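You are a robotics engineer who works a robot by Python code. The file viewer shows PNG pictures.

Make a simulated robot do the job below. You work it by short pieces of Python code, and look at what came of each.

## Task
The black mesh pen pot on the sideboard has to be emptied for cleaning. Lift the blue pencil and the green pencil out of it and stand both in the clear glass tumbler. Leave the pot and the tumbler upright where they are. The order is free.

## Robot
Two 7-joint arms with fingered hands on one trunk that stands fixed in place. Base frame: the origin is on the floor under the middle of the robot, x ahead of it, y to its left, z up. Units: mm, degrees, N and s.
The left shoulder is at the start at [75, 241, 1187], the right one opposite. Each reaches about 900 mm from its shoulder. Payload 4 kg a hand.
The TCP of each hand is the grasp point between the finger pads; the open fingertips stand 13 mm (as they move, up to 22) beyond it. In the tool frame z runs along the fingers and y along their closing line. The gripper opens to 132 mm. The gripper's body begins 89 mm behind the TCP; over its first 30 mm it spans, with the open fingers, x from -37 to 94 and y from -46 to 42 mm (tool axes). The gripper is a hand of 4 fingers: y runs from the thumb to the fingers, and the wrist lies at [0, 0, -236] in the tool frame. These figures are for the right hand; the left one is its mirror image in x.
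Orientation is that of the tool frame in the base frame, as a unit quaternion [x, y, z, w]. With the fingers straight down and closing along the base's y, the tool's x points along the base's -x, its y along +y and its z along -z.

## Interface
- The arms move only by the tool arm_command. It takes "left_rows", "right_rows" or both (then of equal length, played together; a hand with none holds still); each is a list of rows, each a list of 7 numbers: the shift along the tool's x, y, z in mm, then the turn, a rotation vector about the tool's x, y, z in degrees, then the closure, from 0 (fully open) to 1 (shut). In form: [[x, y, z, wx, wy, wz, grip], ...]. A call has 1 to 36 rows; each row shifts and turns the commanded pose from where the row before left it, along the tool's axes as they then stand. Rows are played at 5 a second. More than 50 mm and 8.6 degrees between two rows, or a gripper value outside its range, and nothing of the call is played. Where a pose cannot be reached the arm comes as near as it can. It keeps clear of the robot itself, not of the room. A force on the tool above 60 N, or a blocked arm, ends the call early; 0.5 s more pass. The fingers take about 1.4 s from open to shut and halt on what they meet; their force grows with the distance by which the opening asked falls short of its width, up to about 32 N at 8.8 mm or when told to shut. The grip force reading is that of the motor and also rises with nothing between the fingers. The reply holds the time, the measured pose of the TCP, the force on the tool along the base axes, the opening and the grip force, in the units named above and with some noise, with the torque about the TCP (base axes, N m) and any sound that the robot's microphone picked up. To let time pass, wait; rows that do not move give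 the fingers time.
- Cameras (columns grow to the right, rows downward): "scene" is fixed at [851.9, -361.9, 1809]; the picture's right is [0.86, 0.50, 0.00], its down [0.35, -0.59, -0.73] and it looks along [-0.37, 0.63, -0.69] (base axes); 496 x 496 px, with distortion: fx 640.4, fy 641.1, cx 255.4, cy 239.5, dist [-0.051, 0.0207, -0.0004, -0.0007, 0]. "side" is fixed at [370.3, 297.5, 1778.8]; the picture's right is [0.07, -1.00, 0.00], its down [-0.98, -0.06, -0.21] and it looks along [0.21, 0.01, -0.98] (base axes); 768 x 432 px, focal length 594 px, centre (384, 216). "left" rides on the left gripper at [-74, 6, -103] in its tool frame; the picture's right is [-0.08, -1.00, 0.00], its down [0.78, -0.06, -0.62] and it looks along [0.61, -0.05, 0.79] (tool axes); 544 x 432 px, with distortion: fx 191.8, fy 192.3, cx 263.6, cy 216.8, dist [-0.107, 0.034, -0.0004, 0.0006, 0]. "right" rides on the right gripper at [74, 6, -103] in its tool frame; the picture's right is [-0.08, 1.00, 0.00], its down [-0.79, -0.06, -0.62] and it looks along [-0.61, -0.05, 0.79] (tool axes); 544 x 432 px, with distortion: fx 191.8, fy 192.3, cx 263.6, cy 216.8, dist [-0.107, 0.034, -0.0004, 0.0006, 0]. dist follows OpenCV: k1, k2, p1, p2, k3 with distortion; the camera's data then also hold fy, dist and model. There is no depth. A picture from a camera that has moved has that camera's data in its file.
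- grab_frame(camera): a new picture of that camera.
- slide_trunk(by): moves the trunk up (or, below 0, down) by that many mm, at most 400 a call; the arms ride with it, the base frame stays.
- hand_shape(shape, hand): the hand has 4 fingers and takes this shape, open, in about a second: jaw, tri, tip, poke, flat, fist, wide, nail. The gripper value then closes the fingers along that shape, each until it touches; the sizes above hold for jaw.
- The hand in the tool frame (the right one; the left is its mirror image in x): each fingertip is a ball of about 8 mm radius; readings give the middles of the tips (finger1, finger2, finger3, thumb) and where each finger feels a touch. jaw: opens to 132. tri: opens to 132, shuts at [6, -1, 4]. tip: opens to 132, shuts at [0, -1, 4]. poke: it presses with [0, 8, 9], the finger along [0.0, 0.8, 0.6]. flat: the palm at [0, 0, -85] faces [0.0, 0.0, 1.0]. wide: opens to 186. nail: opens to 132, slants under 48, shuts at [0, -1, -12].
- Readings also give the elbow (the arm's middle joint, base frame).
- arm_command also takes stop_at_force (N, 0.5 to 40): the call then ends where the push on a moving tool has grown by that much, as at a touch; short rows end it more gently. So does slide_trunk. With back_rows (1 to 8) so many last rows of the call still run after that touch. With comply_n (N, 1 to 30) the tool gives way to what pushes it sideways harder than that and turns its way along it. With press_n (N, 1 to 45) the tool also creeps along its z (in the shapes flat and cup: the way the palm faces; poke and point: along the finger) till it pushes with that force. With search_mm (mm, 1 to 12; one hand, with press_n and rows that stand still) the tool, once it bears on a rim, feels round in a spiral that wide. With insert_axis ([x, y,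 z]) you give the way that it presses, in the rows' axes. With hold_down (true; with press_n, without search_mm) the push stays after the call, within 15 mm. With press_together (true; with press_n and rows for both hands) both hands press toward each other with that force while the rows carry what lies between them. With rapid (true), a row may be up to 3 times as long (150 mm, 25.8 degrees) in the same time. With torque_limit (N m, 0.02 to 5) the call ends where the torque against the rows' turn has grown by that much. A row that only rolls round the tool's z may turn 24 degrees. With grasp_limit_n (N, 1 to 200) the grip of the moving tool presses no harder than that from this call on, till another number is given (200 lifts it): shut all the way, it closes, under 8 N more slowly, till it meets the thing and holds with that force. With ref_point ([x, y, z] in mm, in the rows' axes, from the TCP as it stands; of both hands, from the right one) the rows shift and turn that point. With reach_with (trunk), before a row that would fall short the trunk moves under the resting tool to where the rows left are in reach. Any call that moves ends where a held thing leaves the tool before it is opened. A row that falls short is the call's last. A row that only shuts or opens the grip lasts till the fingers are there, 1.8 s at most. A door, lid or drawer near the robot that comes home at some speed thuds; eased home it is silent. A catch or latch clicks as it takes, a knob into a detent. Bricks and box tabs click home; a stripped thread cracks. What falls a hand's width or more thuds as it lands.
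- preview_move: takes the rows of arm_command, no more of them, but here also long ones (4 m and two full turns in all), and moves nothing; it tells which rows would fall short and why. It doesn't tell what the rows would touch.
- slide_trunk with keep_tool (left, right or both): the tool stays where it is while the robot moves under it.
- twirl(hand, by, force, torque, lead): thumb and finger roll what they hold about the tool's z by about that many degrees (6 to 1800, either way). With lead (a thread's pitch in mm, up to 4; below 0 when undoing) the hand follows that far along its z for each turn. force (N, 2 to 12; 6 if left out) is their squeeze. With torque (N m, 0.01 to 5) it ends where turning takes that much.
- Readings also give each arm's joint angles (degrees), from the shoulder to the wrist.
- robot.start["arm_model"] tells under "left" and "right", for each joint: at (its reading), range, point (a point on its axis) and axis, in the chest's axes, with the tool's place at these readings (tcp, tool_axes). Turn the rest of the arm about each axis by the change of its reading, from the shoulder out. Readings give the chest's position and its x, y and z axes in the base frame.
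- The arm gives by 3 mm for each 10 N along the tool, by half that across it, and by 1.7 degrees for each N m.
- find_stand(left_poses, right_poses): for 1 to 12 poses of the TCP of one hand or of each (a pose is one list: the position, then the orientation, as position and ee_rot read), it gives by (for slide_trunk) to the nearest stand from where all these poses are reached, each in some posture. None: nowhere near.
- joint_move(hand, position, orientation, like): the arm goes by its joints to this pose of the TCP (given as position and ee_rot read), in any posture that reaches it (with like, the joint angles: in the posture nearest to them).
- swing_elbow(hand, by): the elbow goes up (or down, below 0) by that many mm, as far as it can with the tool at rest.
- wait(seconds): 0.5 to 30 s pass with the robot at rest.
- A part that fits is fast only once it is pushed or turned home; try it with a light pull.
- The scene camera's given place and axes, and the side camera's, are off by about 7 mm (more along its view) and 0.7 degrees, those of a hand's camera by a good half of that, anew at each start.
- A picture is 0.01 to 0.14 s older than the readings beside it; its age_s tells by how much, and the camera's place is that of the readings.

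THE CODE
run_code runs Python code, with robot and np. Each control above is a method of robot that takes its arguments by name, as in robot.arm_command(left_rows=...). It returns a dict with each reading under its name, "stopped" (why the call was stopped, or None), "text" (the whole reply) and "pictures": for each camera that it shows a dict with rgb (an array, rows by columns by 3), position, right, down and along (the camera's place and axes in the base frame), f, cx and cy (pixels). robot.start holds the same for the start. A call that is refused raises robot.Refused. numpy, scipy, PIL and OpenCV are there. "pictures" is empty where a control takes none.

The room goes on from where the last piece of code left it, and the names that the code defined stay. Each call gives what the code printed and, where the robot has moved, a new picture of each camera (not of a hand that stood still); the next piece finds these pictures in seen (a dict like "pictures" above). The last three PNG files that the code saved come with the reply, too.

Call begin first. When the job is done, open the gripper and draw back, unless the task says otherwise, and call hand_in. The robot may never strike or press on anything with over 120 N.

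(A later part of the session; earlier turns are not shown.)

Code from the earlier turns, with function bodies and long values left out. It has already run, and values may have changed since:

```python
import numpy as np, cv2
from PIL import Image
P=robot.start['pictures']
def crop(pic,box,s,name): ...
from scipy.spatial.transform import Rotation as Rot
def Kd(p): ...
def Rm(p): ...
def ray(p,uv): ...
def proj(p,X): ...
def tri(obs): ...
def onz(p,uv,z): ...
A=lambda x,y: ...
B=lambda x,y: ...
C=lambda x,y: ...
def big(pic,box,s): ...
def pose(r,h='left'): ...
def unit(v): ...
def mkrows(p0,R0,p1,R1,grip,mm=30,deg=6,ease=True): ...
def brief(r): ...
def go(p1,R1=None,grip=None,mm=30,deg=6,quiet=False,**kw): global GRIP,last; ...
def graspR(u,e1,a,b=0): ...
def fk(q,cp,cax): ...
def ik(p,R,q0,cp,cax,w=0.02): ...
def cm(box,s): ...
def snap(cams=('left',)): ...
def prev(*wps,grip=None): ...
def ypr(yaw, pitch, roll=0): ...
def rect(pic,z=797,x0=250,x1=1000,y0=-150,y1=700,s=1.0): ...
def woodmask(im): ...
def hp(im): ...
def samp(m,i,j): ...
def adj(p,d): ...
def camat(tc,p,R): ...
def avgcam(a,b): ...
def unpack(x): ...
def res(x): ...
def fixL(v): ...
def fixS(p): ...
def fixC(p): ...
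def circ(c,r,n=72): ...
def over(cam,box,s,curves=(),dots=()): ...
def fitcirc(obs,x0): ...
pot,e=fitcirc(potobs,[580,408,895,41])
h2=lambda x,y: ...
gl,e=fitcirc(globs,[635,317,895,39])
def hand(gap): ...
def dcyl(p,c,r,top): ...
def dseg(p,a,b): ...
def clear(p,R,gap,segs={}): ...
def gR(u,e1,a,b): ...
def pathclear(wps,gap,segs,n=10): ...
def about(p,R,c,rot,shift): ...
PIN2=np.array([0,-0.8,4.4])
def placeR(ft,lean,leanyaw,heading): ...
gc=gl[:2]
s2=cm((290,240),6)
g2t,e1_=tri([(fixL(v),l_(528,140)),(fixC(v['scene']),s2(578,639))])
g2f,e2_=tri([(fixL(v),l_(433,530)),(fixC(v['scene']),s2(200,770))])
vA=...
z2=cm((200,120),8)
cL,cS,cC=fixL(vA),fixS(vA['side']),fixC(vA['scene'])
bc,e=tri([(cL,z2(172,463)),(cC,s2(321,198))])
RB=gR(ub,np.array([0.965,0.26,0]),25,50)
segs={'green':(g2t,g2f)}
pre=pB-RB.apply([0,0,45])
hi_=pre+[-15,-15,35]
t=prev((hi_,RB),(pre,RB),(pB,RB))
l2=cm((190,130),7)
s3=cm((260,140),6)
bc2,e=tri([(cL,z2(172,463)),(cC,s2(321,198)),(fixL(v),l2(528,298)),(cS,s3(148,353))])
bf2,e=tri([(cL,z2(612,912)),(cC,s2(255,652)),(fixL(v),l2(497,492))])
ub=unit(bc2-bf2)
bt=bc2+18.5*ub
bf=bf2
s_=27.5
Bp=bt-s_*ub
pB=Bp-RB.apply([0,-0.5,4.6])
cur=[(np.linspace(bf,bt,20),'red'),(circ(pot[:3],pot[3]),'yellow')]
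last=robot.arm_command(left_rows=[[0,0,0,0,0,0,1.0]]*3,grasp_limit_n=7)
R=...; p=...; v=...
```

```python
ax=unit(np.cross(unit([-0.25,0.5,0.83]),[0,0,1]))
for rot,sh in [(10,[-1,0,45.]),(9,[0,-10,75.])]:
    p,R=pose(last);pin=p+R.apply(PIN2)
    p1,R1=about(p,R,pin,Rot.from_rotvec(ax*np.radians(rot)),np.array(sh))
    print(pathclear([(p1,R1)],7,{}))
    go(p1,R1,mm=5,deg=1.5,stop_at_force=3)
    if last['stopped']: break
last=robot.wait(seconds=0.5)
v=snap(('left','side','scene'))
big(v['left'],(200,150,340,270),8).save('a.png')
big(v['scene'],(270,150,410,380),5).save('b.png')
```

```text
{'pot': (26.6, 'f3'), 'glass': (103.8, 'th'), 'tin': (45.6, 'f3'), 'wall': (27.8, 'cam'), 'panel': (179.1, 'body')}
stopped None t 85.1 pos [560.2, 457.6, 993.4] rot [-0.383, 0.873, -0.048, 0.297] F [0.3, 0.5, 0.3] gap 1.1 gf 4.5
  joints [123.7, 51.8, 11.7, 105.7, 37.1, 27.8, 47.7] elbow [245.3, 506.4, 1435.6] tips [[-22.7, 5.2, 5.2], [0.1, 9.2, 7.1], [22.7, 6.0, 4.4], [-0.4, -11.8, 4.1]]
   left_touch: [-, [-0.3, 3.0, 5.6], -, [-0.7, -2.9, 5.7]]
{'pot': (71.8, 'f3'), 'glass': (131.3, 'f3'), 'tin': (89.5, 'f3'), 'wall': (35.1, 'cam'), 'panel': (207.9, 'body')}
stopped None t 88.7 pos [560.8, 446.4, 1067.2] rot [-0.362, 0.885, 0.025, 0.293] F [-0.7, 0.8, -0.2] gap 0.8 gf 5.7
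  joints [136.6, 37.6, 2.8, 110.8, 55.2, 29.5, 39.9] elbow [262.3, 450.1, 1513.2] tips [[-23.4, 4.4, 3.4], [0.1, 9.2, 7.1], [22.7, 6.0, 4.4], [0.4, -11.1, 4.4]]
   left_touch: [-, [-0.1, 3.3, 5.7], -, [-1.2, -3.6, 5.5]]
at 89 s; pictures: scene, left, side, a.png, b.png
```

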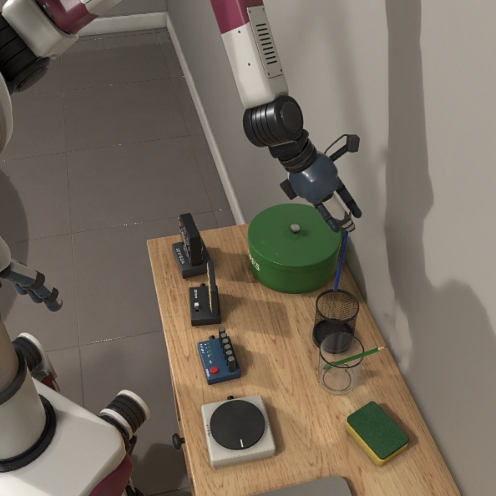

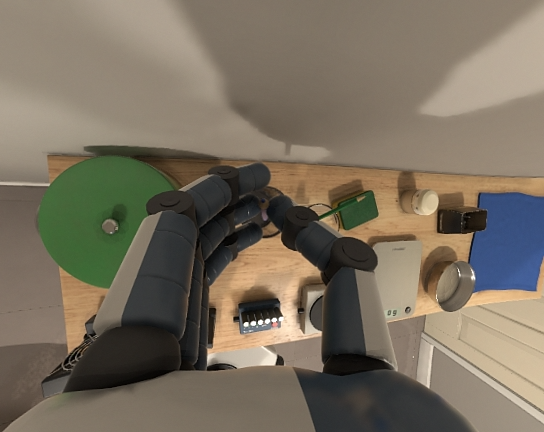

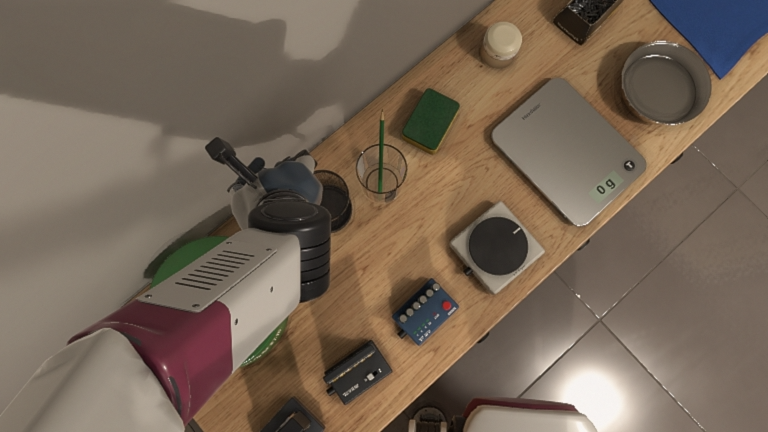

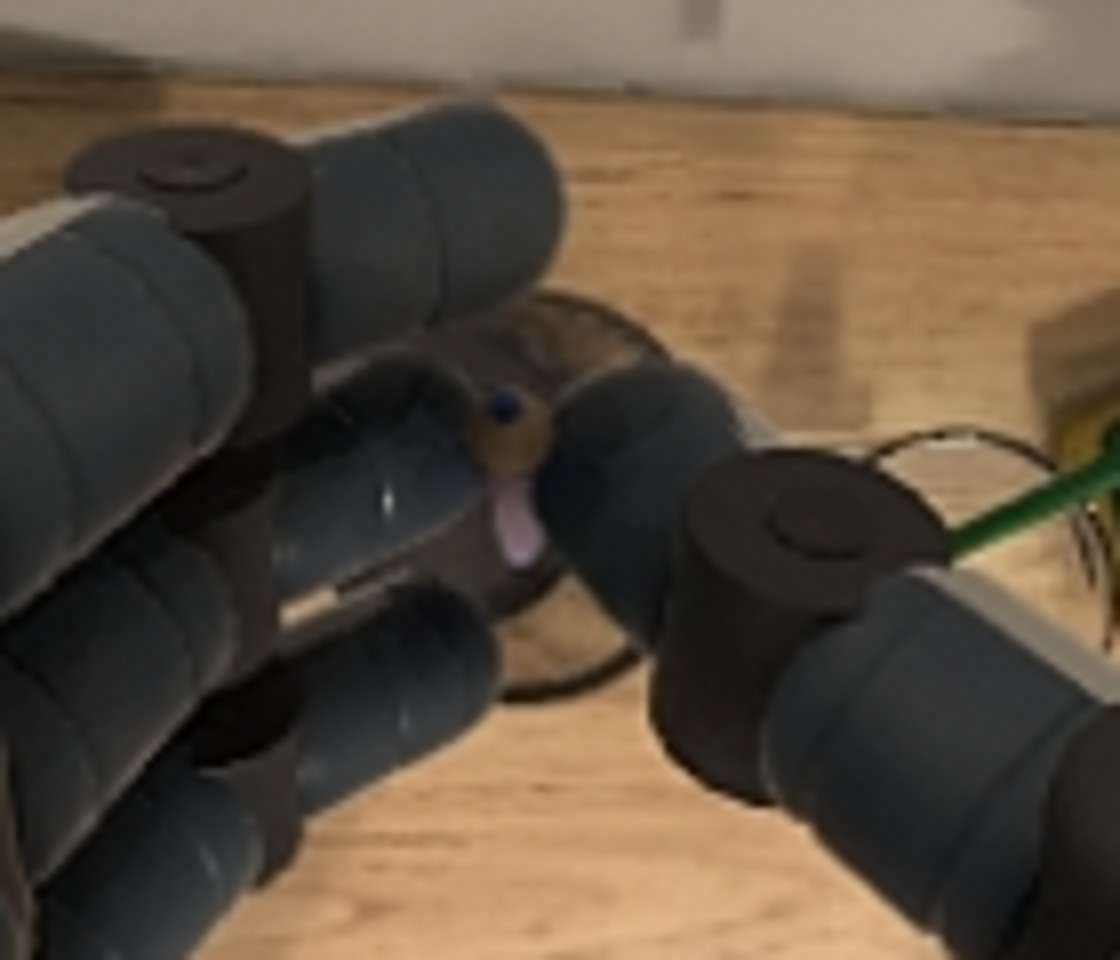

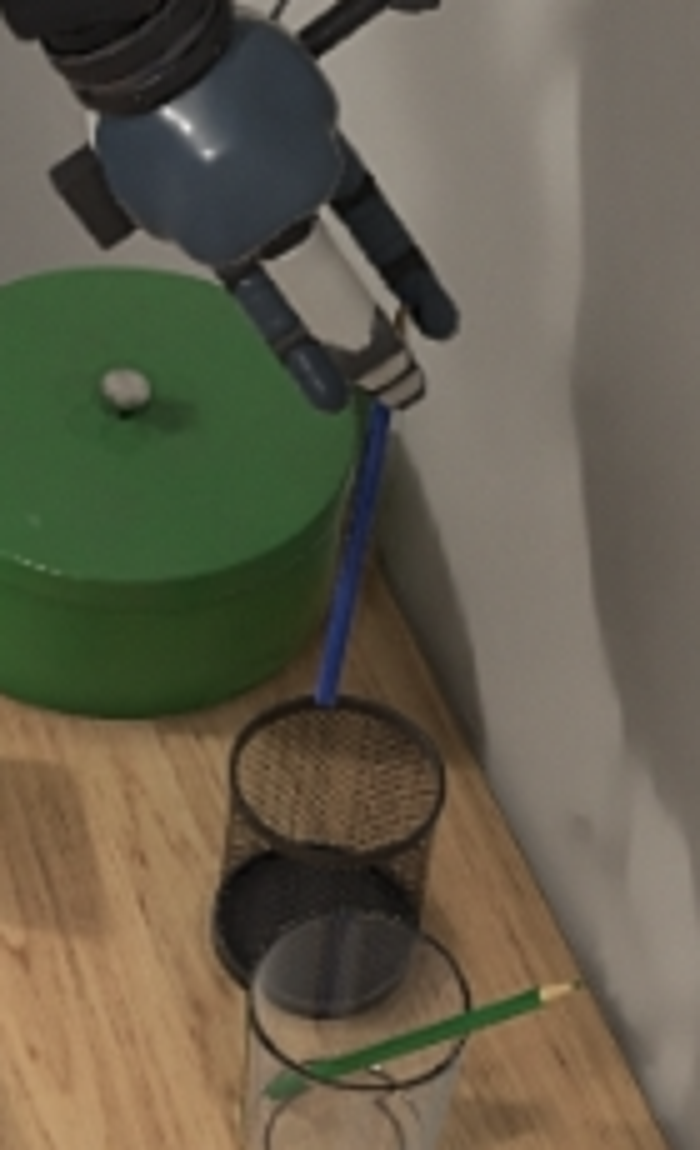

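```python
p,R=v['pose'];PIN2=np.array([-0.4,-0.3,5.6])
Ft,e=tri([(fixL(v),cm((200,150),8)(521,552)),(fixC(v['scene']),cm((270,150),5)(325,701))])
ft=R.inv().apply(Ft-p);print('foot',Ft,e,'tool',ft,'len',np.linalg.norm(ft-PIN2))
ft=PIN2+unit(ft-PIN2)*142
segs={'green':(g2t,g2f)}
plan=[((-4,-14,925),5),((-9,-14,865),11),((-15,-13,822),23),((-16,-13,812),26)]
wps=[]
for (dx,dy,z),ln in plan:
    Rk,uk=placeR(ft,ln,-8,15);F0=np.r_[gc+[dx,dy],z];wps.append((F0-Rk.apply(ft),Rk))
    line=[F0+uk*t for t in np.linspace(0,170,86)]
    print(wps[-1][0],'gap to green',min(dseg(q,g2t,g2f) for q in line)-7.3,'max r in glass',max([np.hypot(*(q[:2]-gc)) for q in line if q[2]<891]+[0]))
print(pathclear(wps,7,segs),clear(*wps[-1],34,segs))
t=prev(*wps)
if 'every row' in t:
    go(*wps[0],mm=10,deg=2.5)
    last=robot.wait(seconds=0.5)
    v=snap(('left','side','scene'));p,R=v['pose']
    cur=[(circ(gl[:3],gl[3]),'cyan'),(np.linspace(p+R.apply(ft),p+R.apply(PIN2),10),'red'),(np.linspace(g2t,g2f,10),'yellow')]
    print('foot',p+R.apply(ft))
    over(fixL(v),(200,150,340,270),8,cur).save('a.png')
    over(fixC(v['scene']),(290,200,420,410),5,cur).save('b.png')
```

```text
foot [569.91 409.83 929.45] [1.13 1.13] tool [ 91.72  -9.77 108.92] len 138.74706388307163
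[ 635.02  304.95 1070.69] gap to green 44.40817076228684 max r in glass 0
[ 645.04  302.86 1008.96] gap to green 14.436496001737638 max r in glass 16.64331697709324
[668.14 299.85 957.79] gap to green 7.375467724349481 max r in glass 21.809852821235623
[674.1  298.9  944.81] gap to green 9.246552067851773 max r in glass 28.072125389992976
{'pot': (78.3, 'f3'), 'glass': (36.6, 'f3'), 'tin': (160.7, 'f3'), 'wall': (48.3, 'cam'), 'panel': (249.6, 'f3'), 'green': (5.1, 'f1')} {'pot': (69.8, 'f3'), 'glass': (40.3, 'f3'), 'tin': (212.6, 'f3'), 'wall': (53.6, 'f1'), 'panel': (271.4, 'body'), 'green': (2.1, 'f1')}
9 every row is in reach
stopped None t 92.8 pos [636.2, 305.3, 1071.9] rot [-0.102, 0.94, 0.092, 0.311] F [0.0, 0.0, -0.1] gap 0.9 gf 5.6
  joints [127.8, 13.3, 10.4, 103.0, 61.0, 27.8, 26.2] elbow [332.3, 312.7, 1522.3] tips [[-23.4, 4.4, 3.4], [0.1, 9.2, 7.1], [22.7, 6.0, 4.4], [-0.2, -12.0, 3.2]]
   left_touch: [-, [-0.8, 2.0, 5.4], -, [-0.6, -4.3, 5.4]]
foot [628.31 309.05 926.28]
at 93 s; pictures: scene, left, side, a.png, b.png
```

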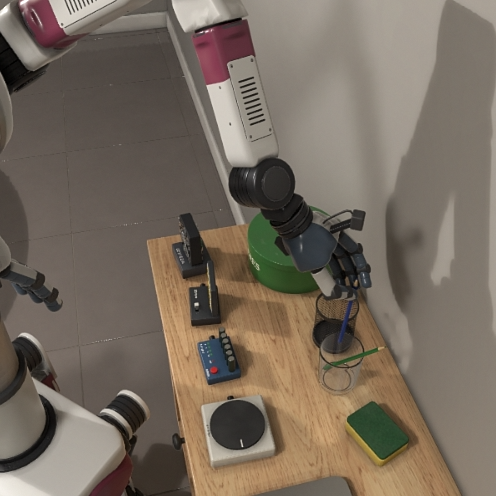

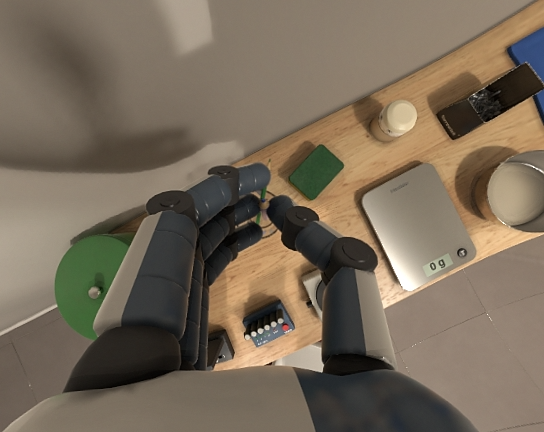

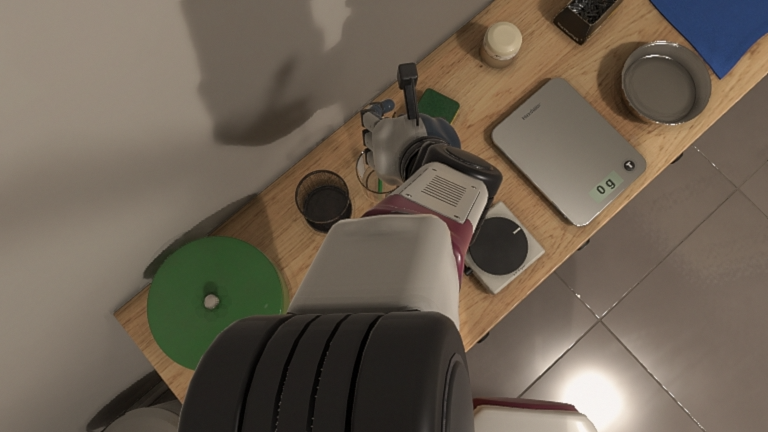

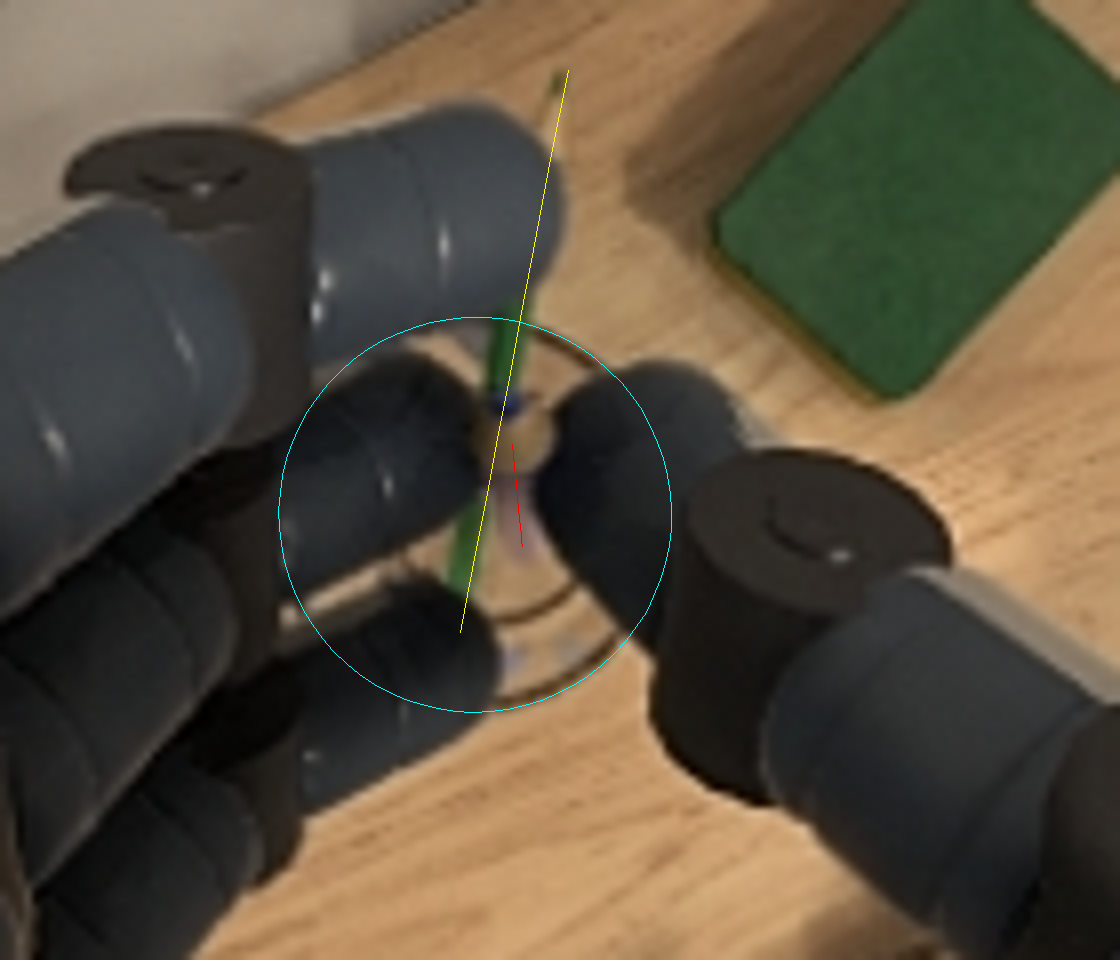

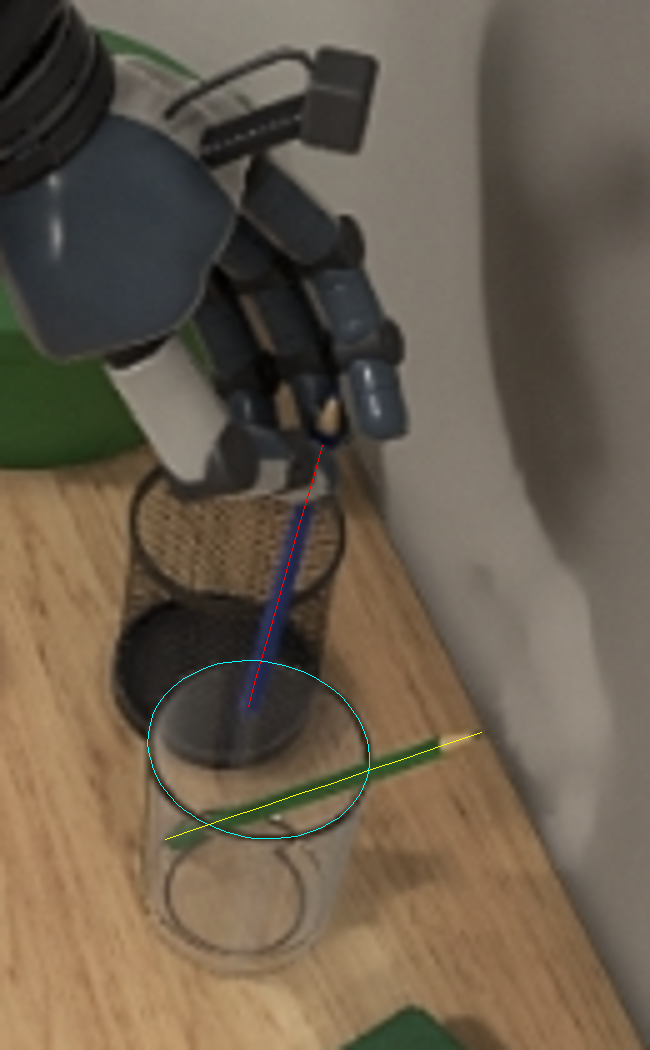

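```python
for ln in (21,24,26):
  for ly in (-10,-18):
    for hd in (-15,0,15,35):
        Rk,uk=placeR(ft,ln,ly,hd);F0=np.r_[gc+[-18,-12],810];pk=F0-Rk.apply(ft)
        line=[F0+uk*t for t in np.linspace(0,170,86)]
        c1=clear(pk,Rk,4,segs);c2=clear(pk,Rk,18,segs);c3=clear(pk,Rk,30,segs)
        print(ln,ly,hd,c1['green'],c2['green'],c3['green'],c1['wall'],'gap %.1f r %.1f'%(min(dseg(q,g2t,g2f) for q in line)-7.3,max(np.hypot(*(q[:2]-gc)) for q in line if q[2]<891)))
```

```text
21 -10 -15 (12.5, 'f1') (9.3, 'f1') (7.3, 'f1') (59.5, 'f1') gap 7.5 r 21.6
21 -10 0 (15.6, 'f1') (12.4, 'f1') (10.9, 'f1') (67.1, 'f1') gap 7.5 r 21.6
21 -10 15 (16.3, 'f1') (15.2, 'f1') (16.1, 'f1') (76.0, 'f1') gap 7.5 r 21.6
21 -10 35 (18.0, 'f1') (21.2, 'f1') (24.5, 'f1') (77.5, 'cam') gap 7.5 r 21.6
21 -18 -15 (16.9, 'f1') (13.0, 'f1') (10.7, 'f1') (67.3, 'f1') gap 8.4 r 24.3
21 -18 0 (20.5, 'f1') (17.3, 'f1') (15.2, 'f1') (74.9, 'f1') gap 8.4 r 24.3
21 -18 15 (22.3, 'f1') (19.7, 'f1') (19.2, 'f1') (83.3, 'f1') gap 8.4 r 24.3
21 -18 35 (23.2, 'f1') (24.9, 'f1') (27.1, 'f1') (89.3, 'cam') gap 8.4 r 24.3
24 -10 -15 (4.9, 'f1') (1.6, 'f1') (-0.7, 'f1') (54.2, 'f1') gap 8.1 r 25.1
24 -10 0 (8.5, 'f1') (5.4, 'f1') (3.4, 'f1') (61.5, 'f1') gap 8.1 r 25.1
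24 -10 15 (10.5, 'f1') (7.9, 'f1') (8.0, 'f1') (68.2, 'cam') gap 8.1 r 25.1
24 -10 35 (11.4, 'f1') (13.4, 'f1') (16.3, 'f1') (69.8, 'cam') gap 8.1 r 25.1
24 -18 -15 (11.3, 'f1') (6.1, 'f1') (3.7, 'f1') (63.0, 'f1') gap 9.0 r 28.1
24 -18 0 (14.1, 'f1') (10.9, 'f1') (8.9, 'f1') (70.4, 'f1') gap 9.0 r 28.1
24 -18 15 (17.4, 'f1') (14.3, 'f1') (12.6, 'f1') (79.3, 'f1') gap 9.0 r 28.1
24 -18 35 (18.4, 'f1') (18.5, 'f1') (20.0, 'f1') (83.3, 'cam') gap 9.0 r 28.1
26 -10 -15 (0.4, 'f1') (-3.4, 'f1') (-5.6, 'f1') (50.8, 'f1') gap 8.5 r 28.1
26 -10 0 (3.6, 'f1') (0.6, 'f1') (-1.4, 'f1') (57.8, 'f1') gap 8.5 r 28.1
26 -10 15 (6.4, 'f1') (3.5, 'f1') (2.6, 'f1') (63.1, 'cam') gap 8.5 r 28.1
26 -10 35 (7.6, 'f1') (8.2, 'f1') (10.8, 'f1') (64.8, 'cam') gap 8.5 r 28.1
26 -18 -15 (8.6, 'f1') (2.4, 'f1') (-0.2, 'f1') (60.2, 'f1') gap 9.3 r 31.1
26 -18 0 (10.3, 'f1') (6.7, 'f1') (4.6, 'f1') (67.3, 'f1') gap 9.3 r 31.1
26 -18 15 (14.0, 'f1') (11.0, 'f1') (8.9, 'f1') (76.1, 'f1') gap 9.3 r 31.1
26 -18 35 (16.1, 'f1') (14.7, 'f1') (15.4, 'f1') (79.3, 'cam') gap 9.3 r 31.1
at 93 s; pictures: none, as the robot has not moved
```

```python
plan=[((-9,-14,870),10,-12,24),((-17,-12,820),23,-15,30)]
wps=[]
for (dx,dy,z),ln,ly,hd in plan:
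    Rk,uk=placeR(ft,ln,ly,hd);F0=np.r_[gc+[dx,dy],z];wps.append((F0-Rk.apply(ft),Rk))
wps.append((wps[-1][0]-[0,0,16],wps[-1][1]))
print(pathclear(wps,4,segs))
t=prev(*wps)
if 'every row' in t:
    go(*wps[0],mm=5,deg=1.5,stop_at_force=2.5)
    if not last['stopped']: go(*wps[1],mm=4,deg=1.2,stop_at_force=2.5)
    if not last['stopped']: go(*wps[2],mm=0.9,deg=1,stop_at_force=1.8)
last=robot.wait(seconds=0.5);print(last['left_mean force'])
v=snap(('left','side','scene'));p,R=v['pose']
cur=[(circ(gl[:3],gl[3]),'cyan'),(np.linspace(p+R.apply(ft),p+R.apply(PIN2),10),'red'),(np.linspace(g2t,g2f,10),'yellow')]
print('foot',p+R.apply(ft))
over(fixL(v),(200,150,340,290),7,cur).save('a.png')
over(fixC(v['scene']),(290,240,430,410),6,cur).save('b.png')
```

```text
{'pot': (78.4, 'f3'), 'glass': (30.0, 'f3'), 'tin': (224.5, 'f3'), 'wall': (79.4, 'cam'), 'panel': (254.4, 'f3'), 'green': (13.5, 'f1')}
5 every row is in reach
stopped None t 96.2 pos [642.5, 298.7, 1012.8] rot [-0.165, 0.941, 0.134, 0.265] F [-0.4, 0.5, 0.4] gap 0.9 gf 5.6
  joints [117.8, 7.0, 11.1, 92.1, 79.8, 31.1, 18.3] elbow [366.2, 276.6, 1472.1] tips [[-23.4, 4.4, 3.4], [0.1, 9.2, 7.1], [22.7, 6.0, 4.4], [-0.2, -12.0, 3.2]]
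   left_touch: [-, [-1.1, 2.9, 6.1], -, [-1.2, -3.4, 4.6]]
stopped None t 99.9 pos [663.4, 294.0, 955.5] rot [-0.169, 0.95, 0.203, 0.167] F [-0.5, 0.4, -0.6] gap 0.9 gf 3.1
  joints [102.1, 6.1, 19.7, 66.5, 104.1, 47.0, -13.9] elbow [390.0, 268.8, 1384.5] tips [[-23.3, 7.0, 4.9], [0.1, 9.2, 7.1], [23.1, 6.9, 5.0], [-0.2, -12.0, 3.2]]
   left_touch: [-, [-1.0, 3.0, 5.8], -, [-1.2, -4.4, 4.9]]
stopped stopped in row 14 (left hand): the force on the tool changed by as much as was asked; the commanded pose now lies on the row's line, as far along as the tool got t 103.1 pos [665.5, 294.2, 946.4] rot [-0.163, 0.951, 0.203, 0.167] F [-0.2, -0.2, 1.1] gap 1.3 gf 3.8
  joints [100.5, 5.8, 19.7, 65.0, 103.7, 46.5, -14.2] elbow [393.4, 263.0, 1374.8] tips [[-22.7, 5.9, 4.9], [0.1, 9.2, 7.1], [23.1, 6.9, 5.0], [-0.2, -12.0, 3.2]]
   left_touch: [-, [-1.0, 3.5, 7.5], -, [-0.7, -3.8, 5.1]]
[0.19, -0.11, 0.94]
foot [613.61 311.88 811.1 ]
at 104 s; pictures: scene, left, side, a.png, b.png
```

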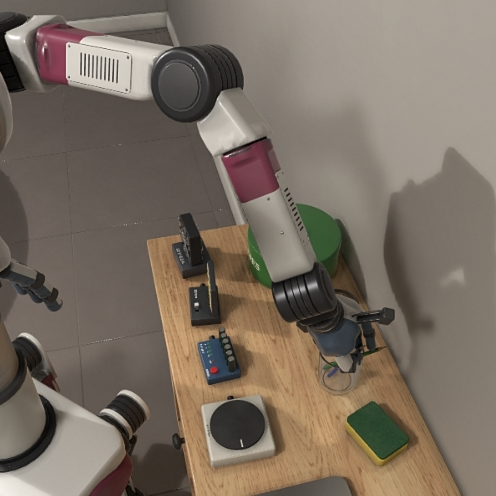

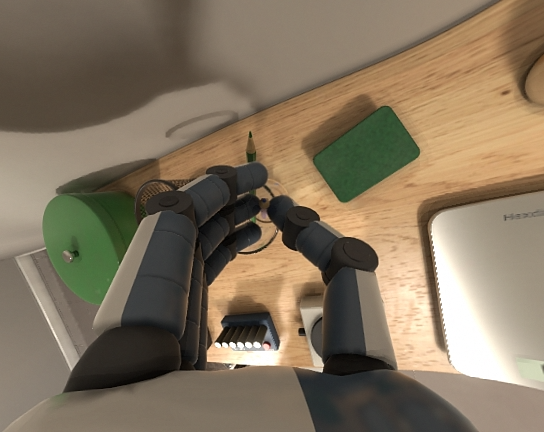

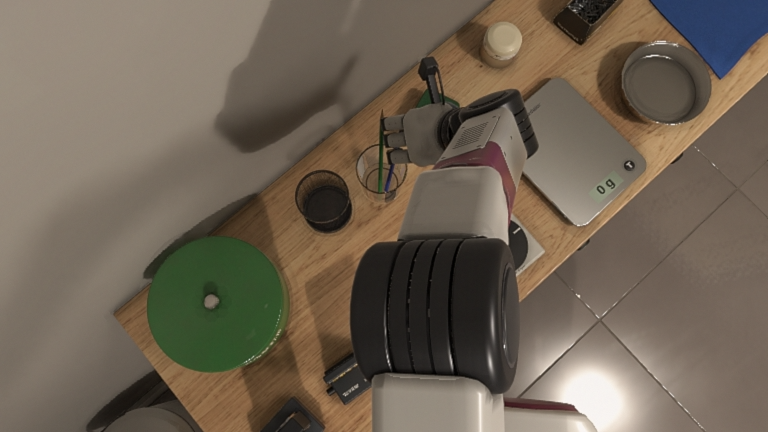

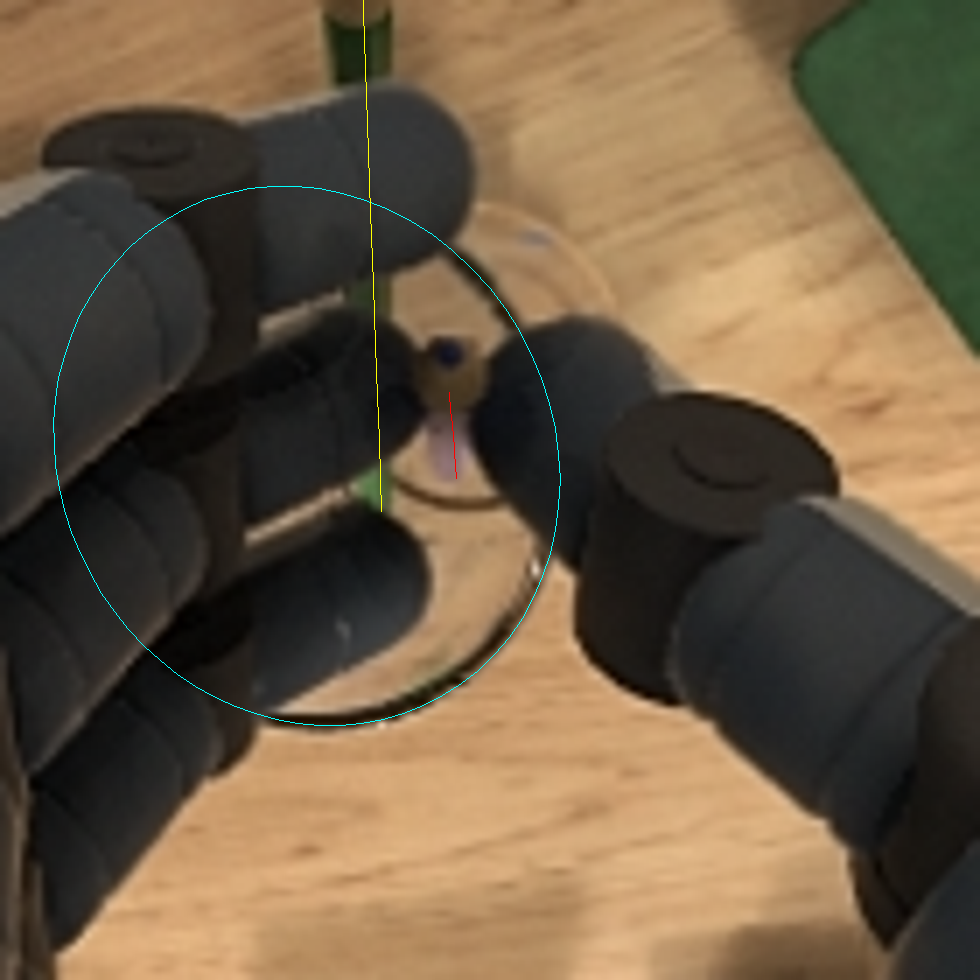

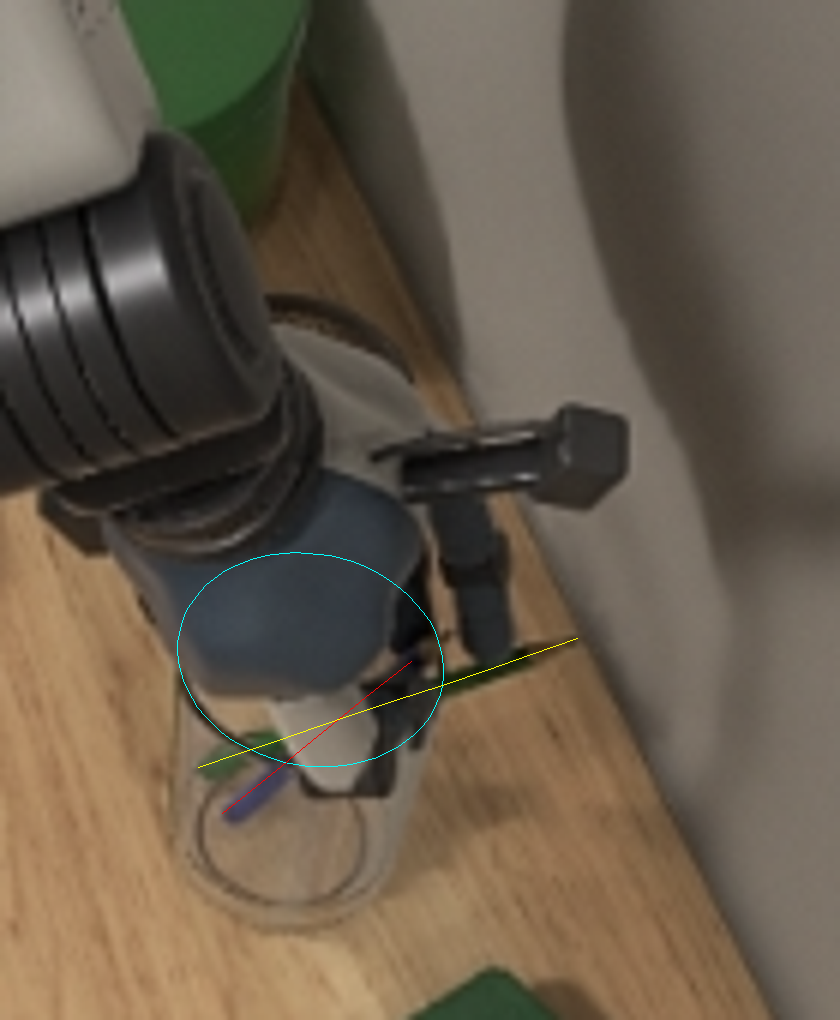

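```python
last=robot.arm_command(left_rows=[[0,0,0,0,0,0,g] for g in (0.95,0.93,0.91,0.89,0.87,0.84,0.81,0.78,0.75,0.72,0.70,0.70,0.70)]);GRIP=0.70
brief(last)
last=robot.wait(seconds=1);v=snap(('left','scene','side'))
big(v['left'],(200,120,340,270),7).save('a.png')
big(v['scene'],(290,240,430,410),6).save('b.png')
```

```text
stopped None t 108.6 pos [665.5, 294.3, 946.1] rot [-0.165, 0.951, 0.202, 0.167] F [0.0, 0.0, -0.3] gap 40.6 gf 0.0
  joints [100.5, 5.9, 19.7, 65.0, 103.7, 46.5, -14.2] elbow [393.4, 263.0, 1374.8] tips [[-22.8, 27.9, 5.4], [-0.5, 28.5, 4.7], [22.7, 28.4, 4.2], [-0.1, -28.3, 3.6]]
at 110 s; pictures: scene, left, side, a.png, b.png
```

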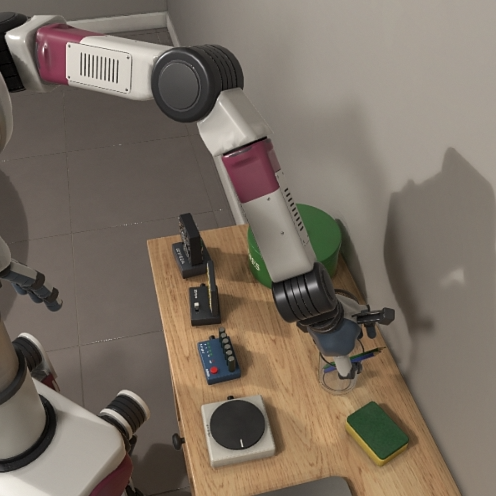

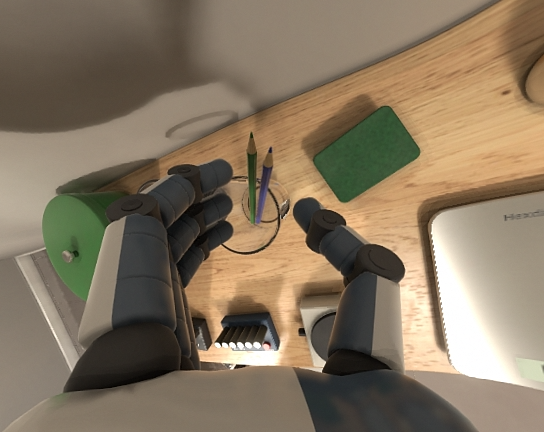

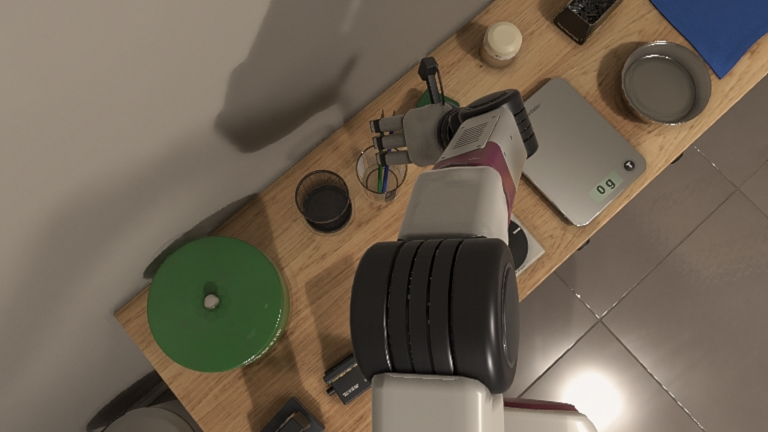

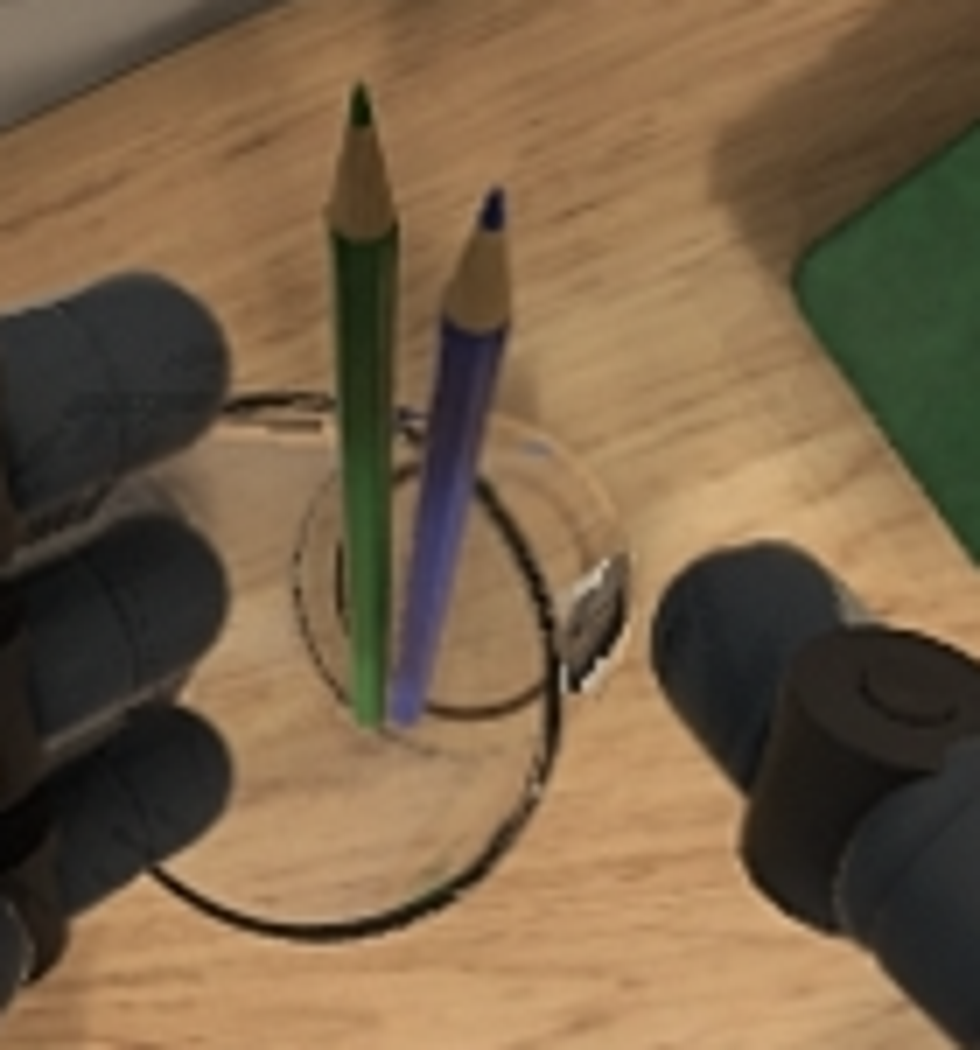

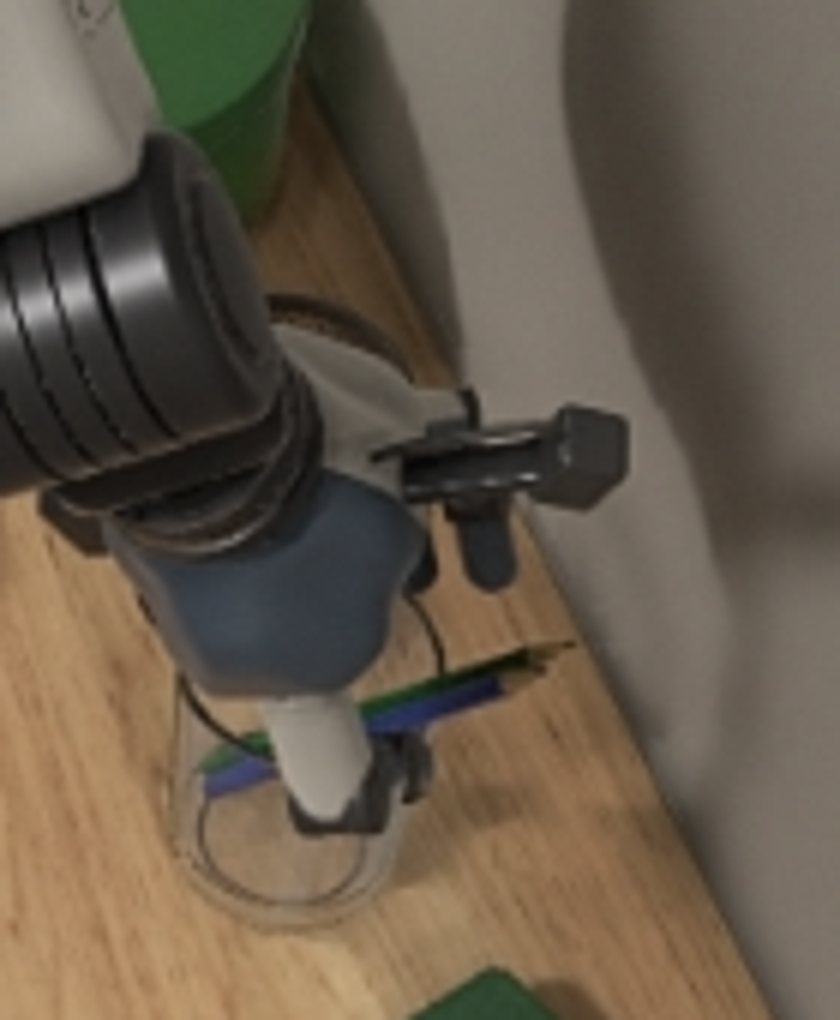

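```python
b2t,e=tri([(fixL(v),cm((200,120),7)(497,188)),(fixC(v['scene']),s2(545,669))]);b2f,e2=tri([(fixL(v),cm((200,120),7)(403,720)),(fixC(v['scene']),s2(205,790))]);print(b2t,e,b2f,e2)
segs={'green':(g2t,g2f),'blue':(b2t,b2f)}
p,R=pose(last)
w1=(p-R.apply([0,0,70])+[-8,0,0],R);w2=(np.array([480,380,1130.]),ypr(10,55));w3=(np.array([400,470,1200.]),ypr(0,70))
print(pathclear([w1],40,segs))
t=prev(w1,w2,w3)
if 'every row' in t:
    go(*w1,mm=10,quiet=True);go(*w2,mm=20,deg=4,quiet=True);go(*w3,mm=20,deg=4,grip=0.0)
last=robot.wait(seconds=5);v=snap(('left','scene','side'))
W=Image.new('RGB',(1536,864))
W.paste(big(P['side'],(0,0,768,432),1),(0,0));W.paste(big(v['side'],(0,0,768,432),1),(768,0))
W.paste(big(P['side'],(260,100,452,208+36),3),(0,432));W.paste(big(v['side'],(260,100,452,244),3),(768,432));W.save('a.png')
W=Image.new('RGB',(1680,1020));W.paste(big(P['scene'],(290,240,430,410),6),(0,0));W.paste(big(v['scene'],(290,240,430,410),6),(840,0));W.save('b.png')
```

```text
[702.2  308.11 948.26] [0.41 0.41] [603.6  317.81 811.17] [1.54 1.54]
{'pot': (71.6, 'f3'), 'glass': (42.3, 'th'), 'tin': (212.2, 'f3'), 'wall': (73.3, 'f1'), 'panel': (251.5, 'f3'), 'green': (19.8, 'f1'), 'blue': (20.5, 'f1')}
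10 every row is in reach
stopped None t 116.4 pos [399.6, 466.6, 1200.8] rot [-0.002, 0.985, -0.001, 0.173] F [0.4, 0.1, -0.1] gap 131.7 gf 0.0
  joints [162.0, 6.6, -41.8, 124.5, 44.4, -29.4, 11.7] elbow [175.6, 301.9, 1654.2] tips [[-23.2, 74.0, 5.1], [-0.1, 74.0, 5.8], [23.1, 74.7, 5.9], [0.0, -75.3, 3.1]]
at 121 s; pictures: scene, left, side, a.png, b.png
```

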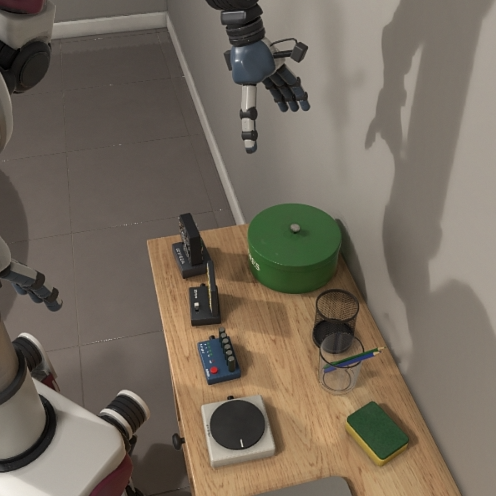

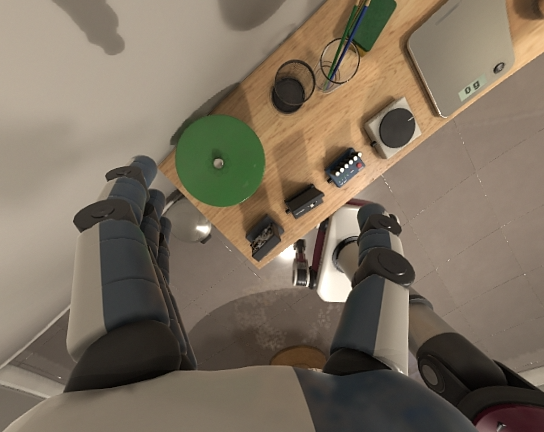

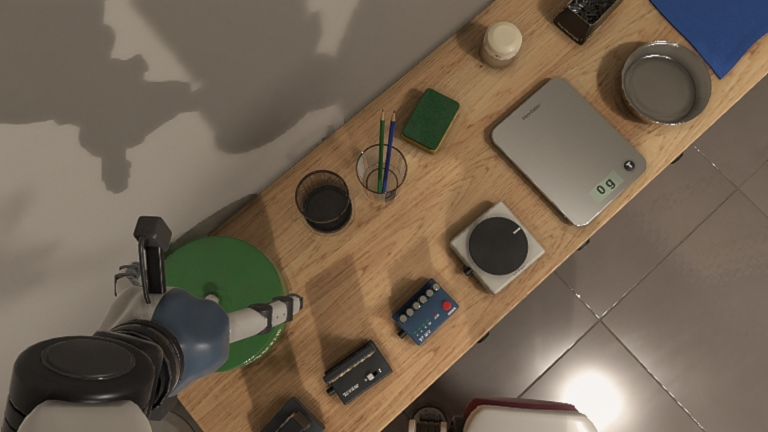

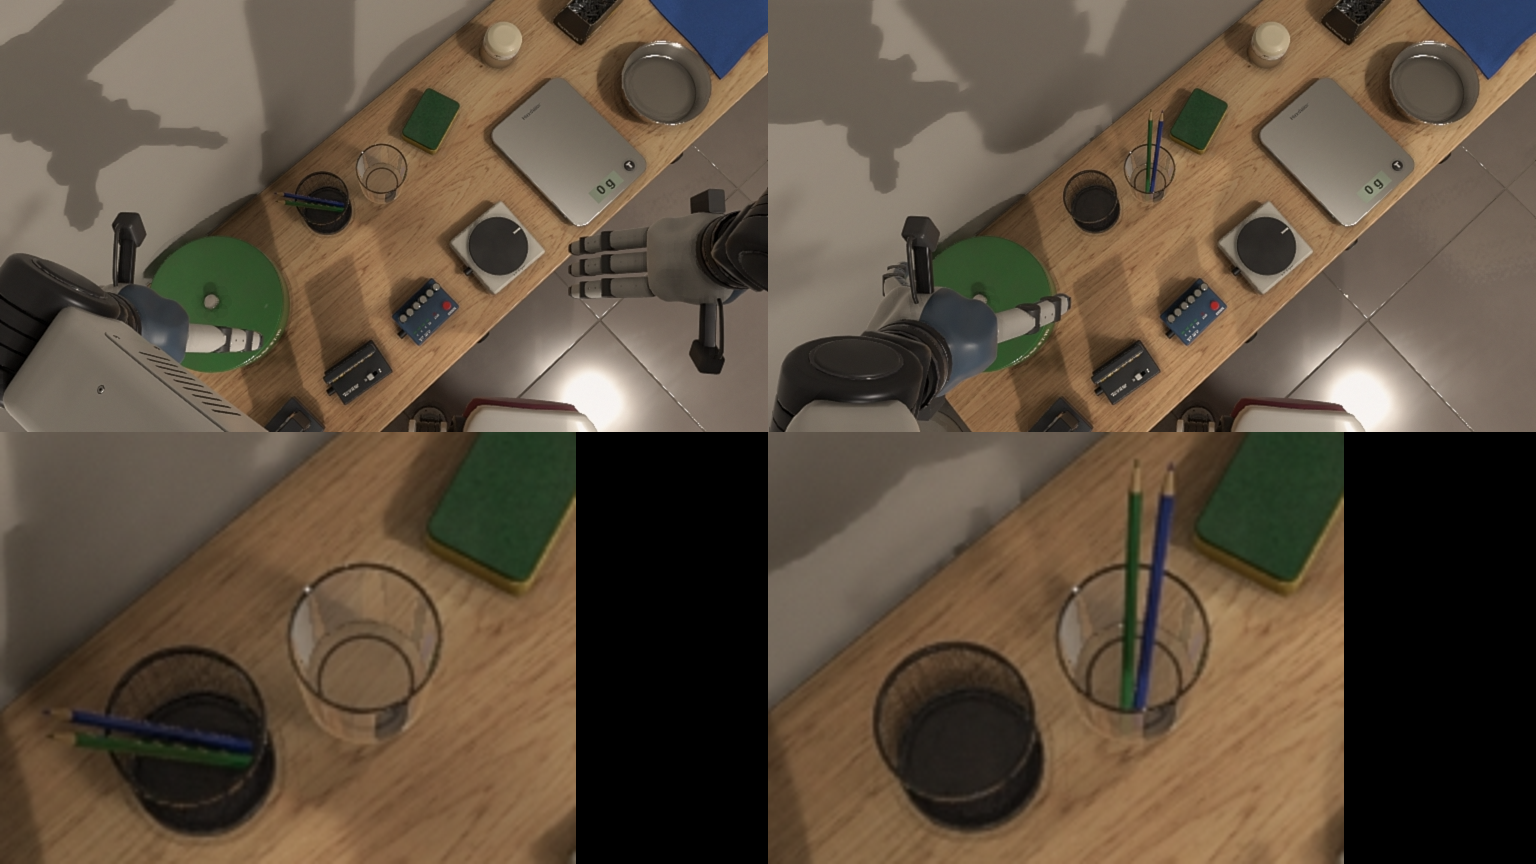

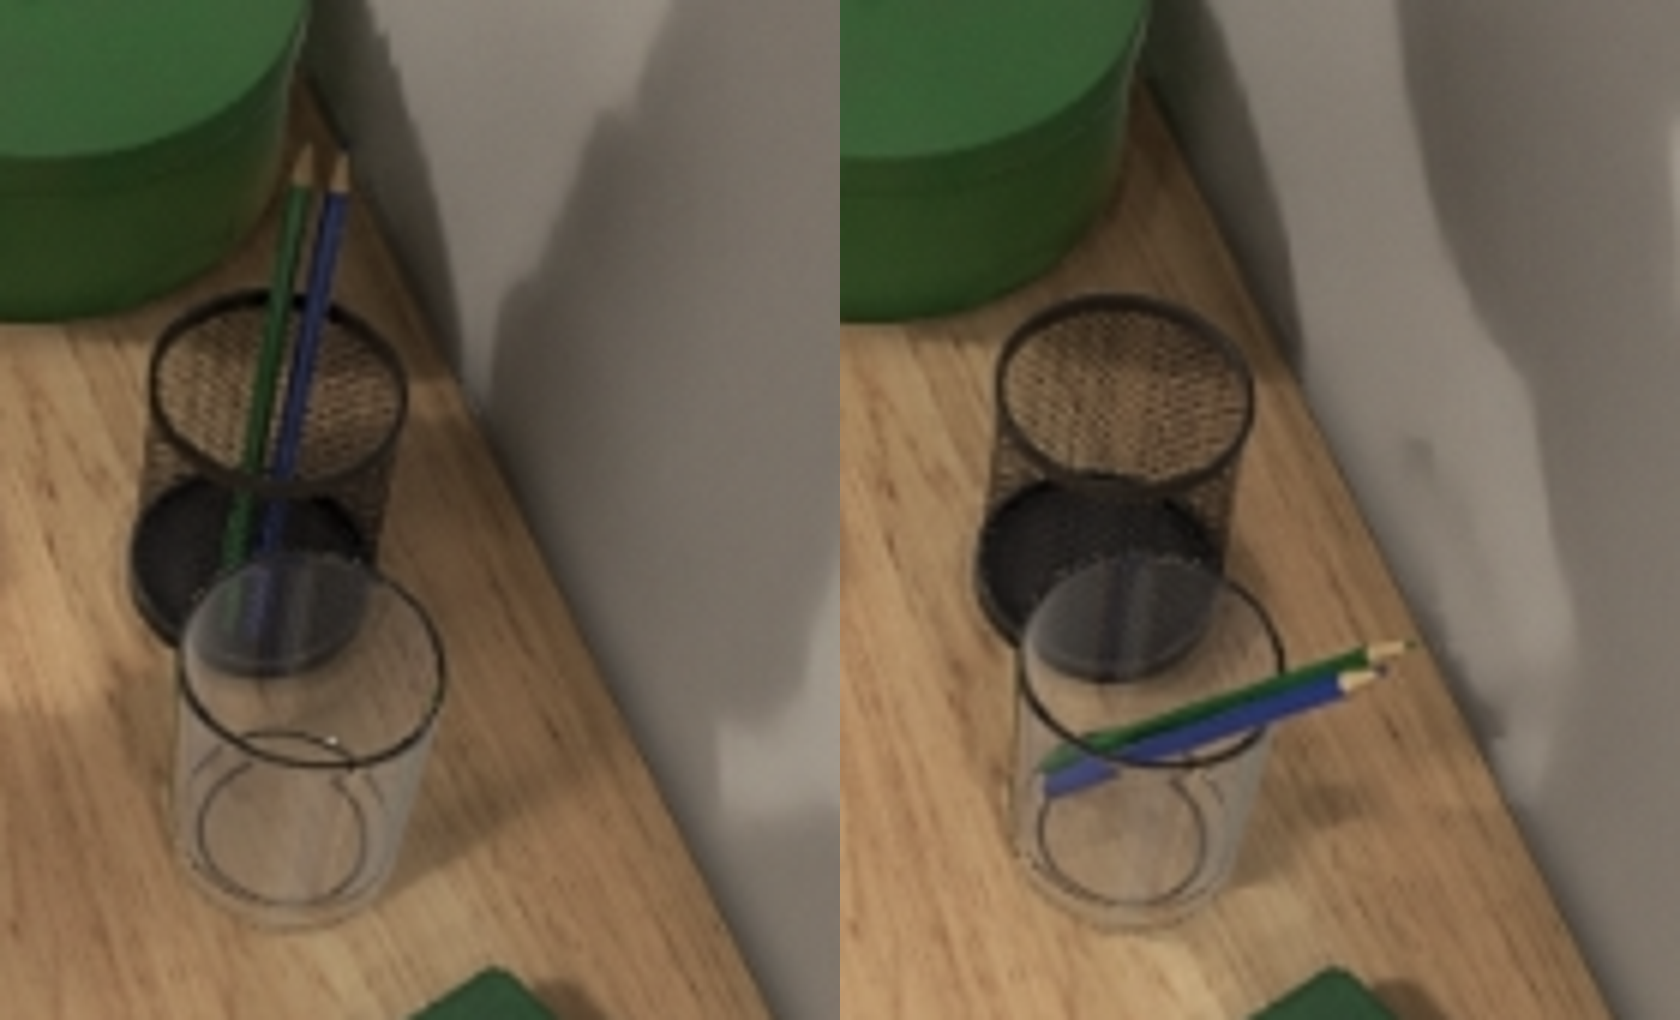

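Request:
hand_in()

```text
Handed in.
```

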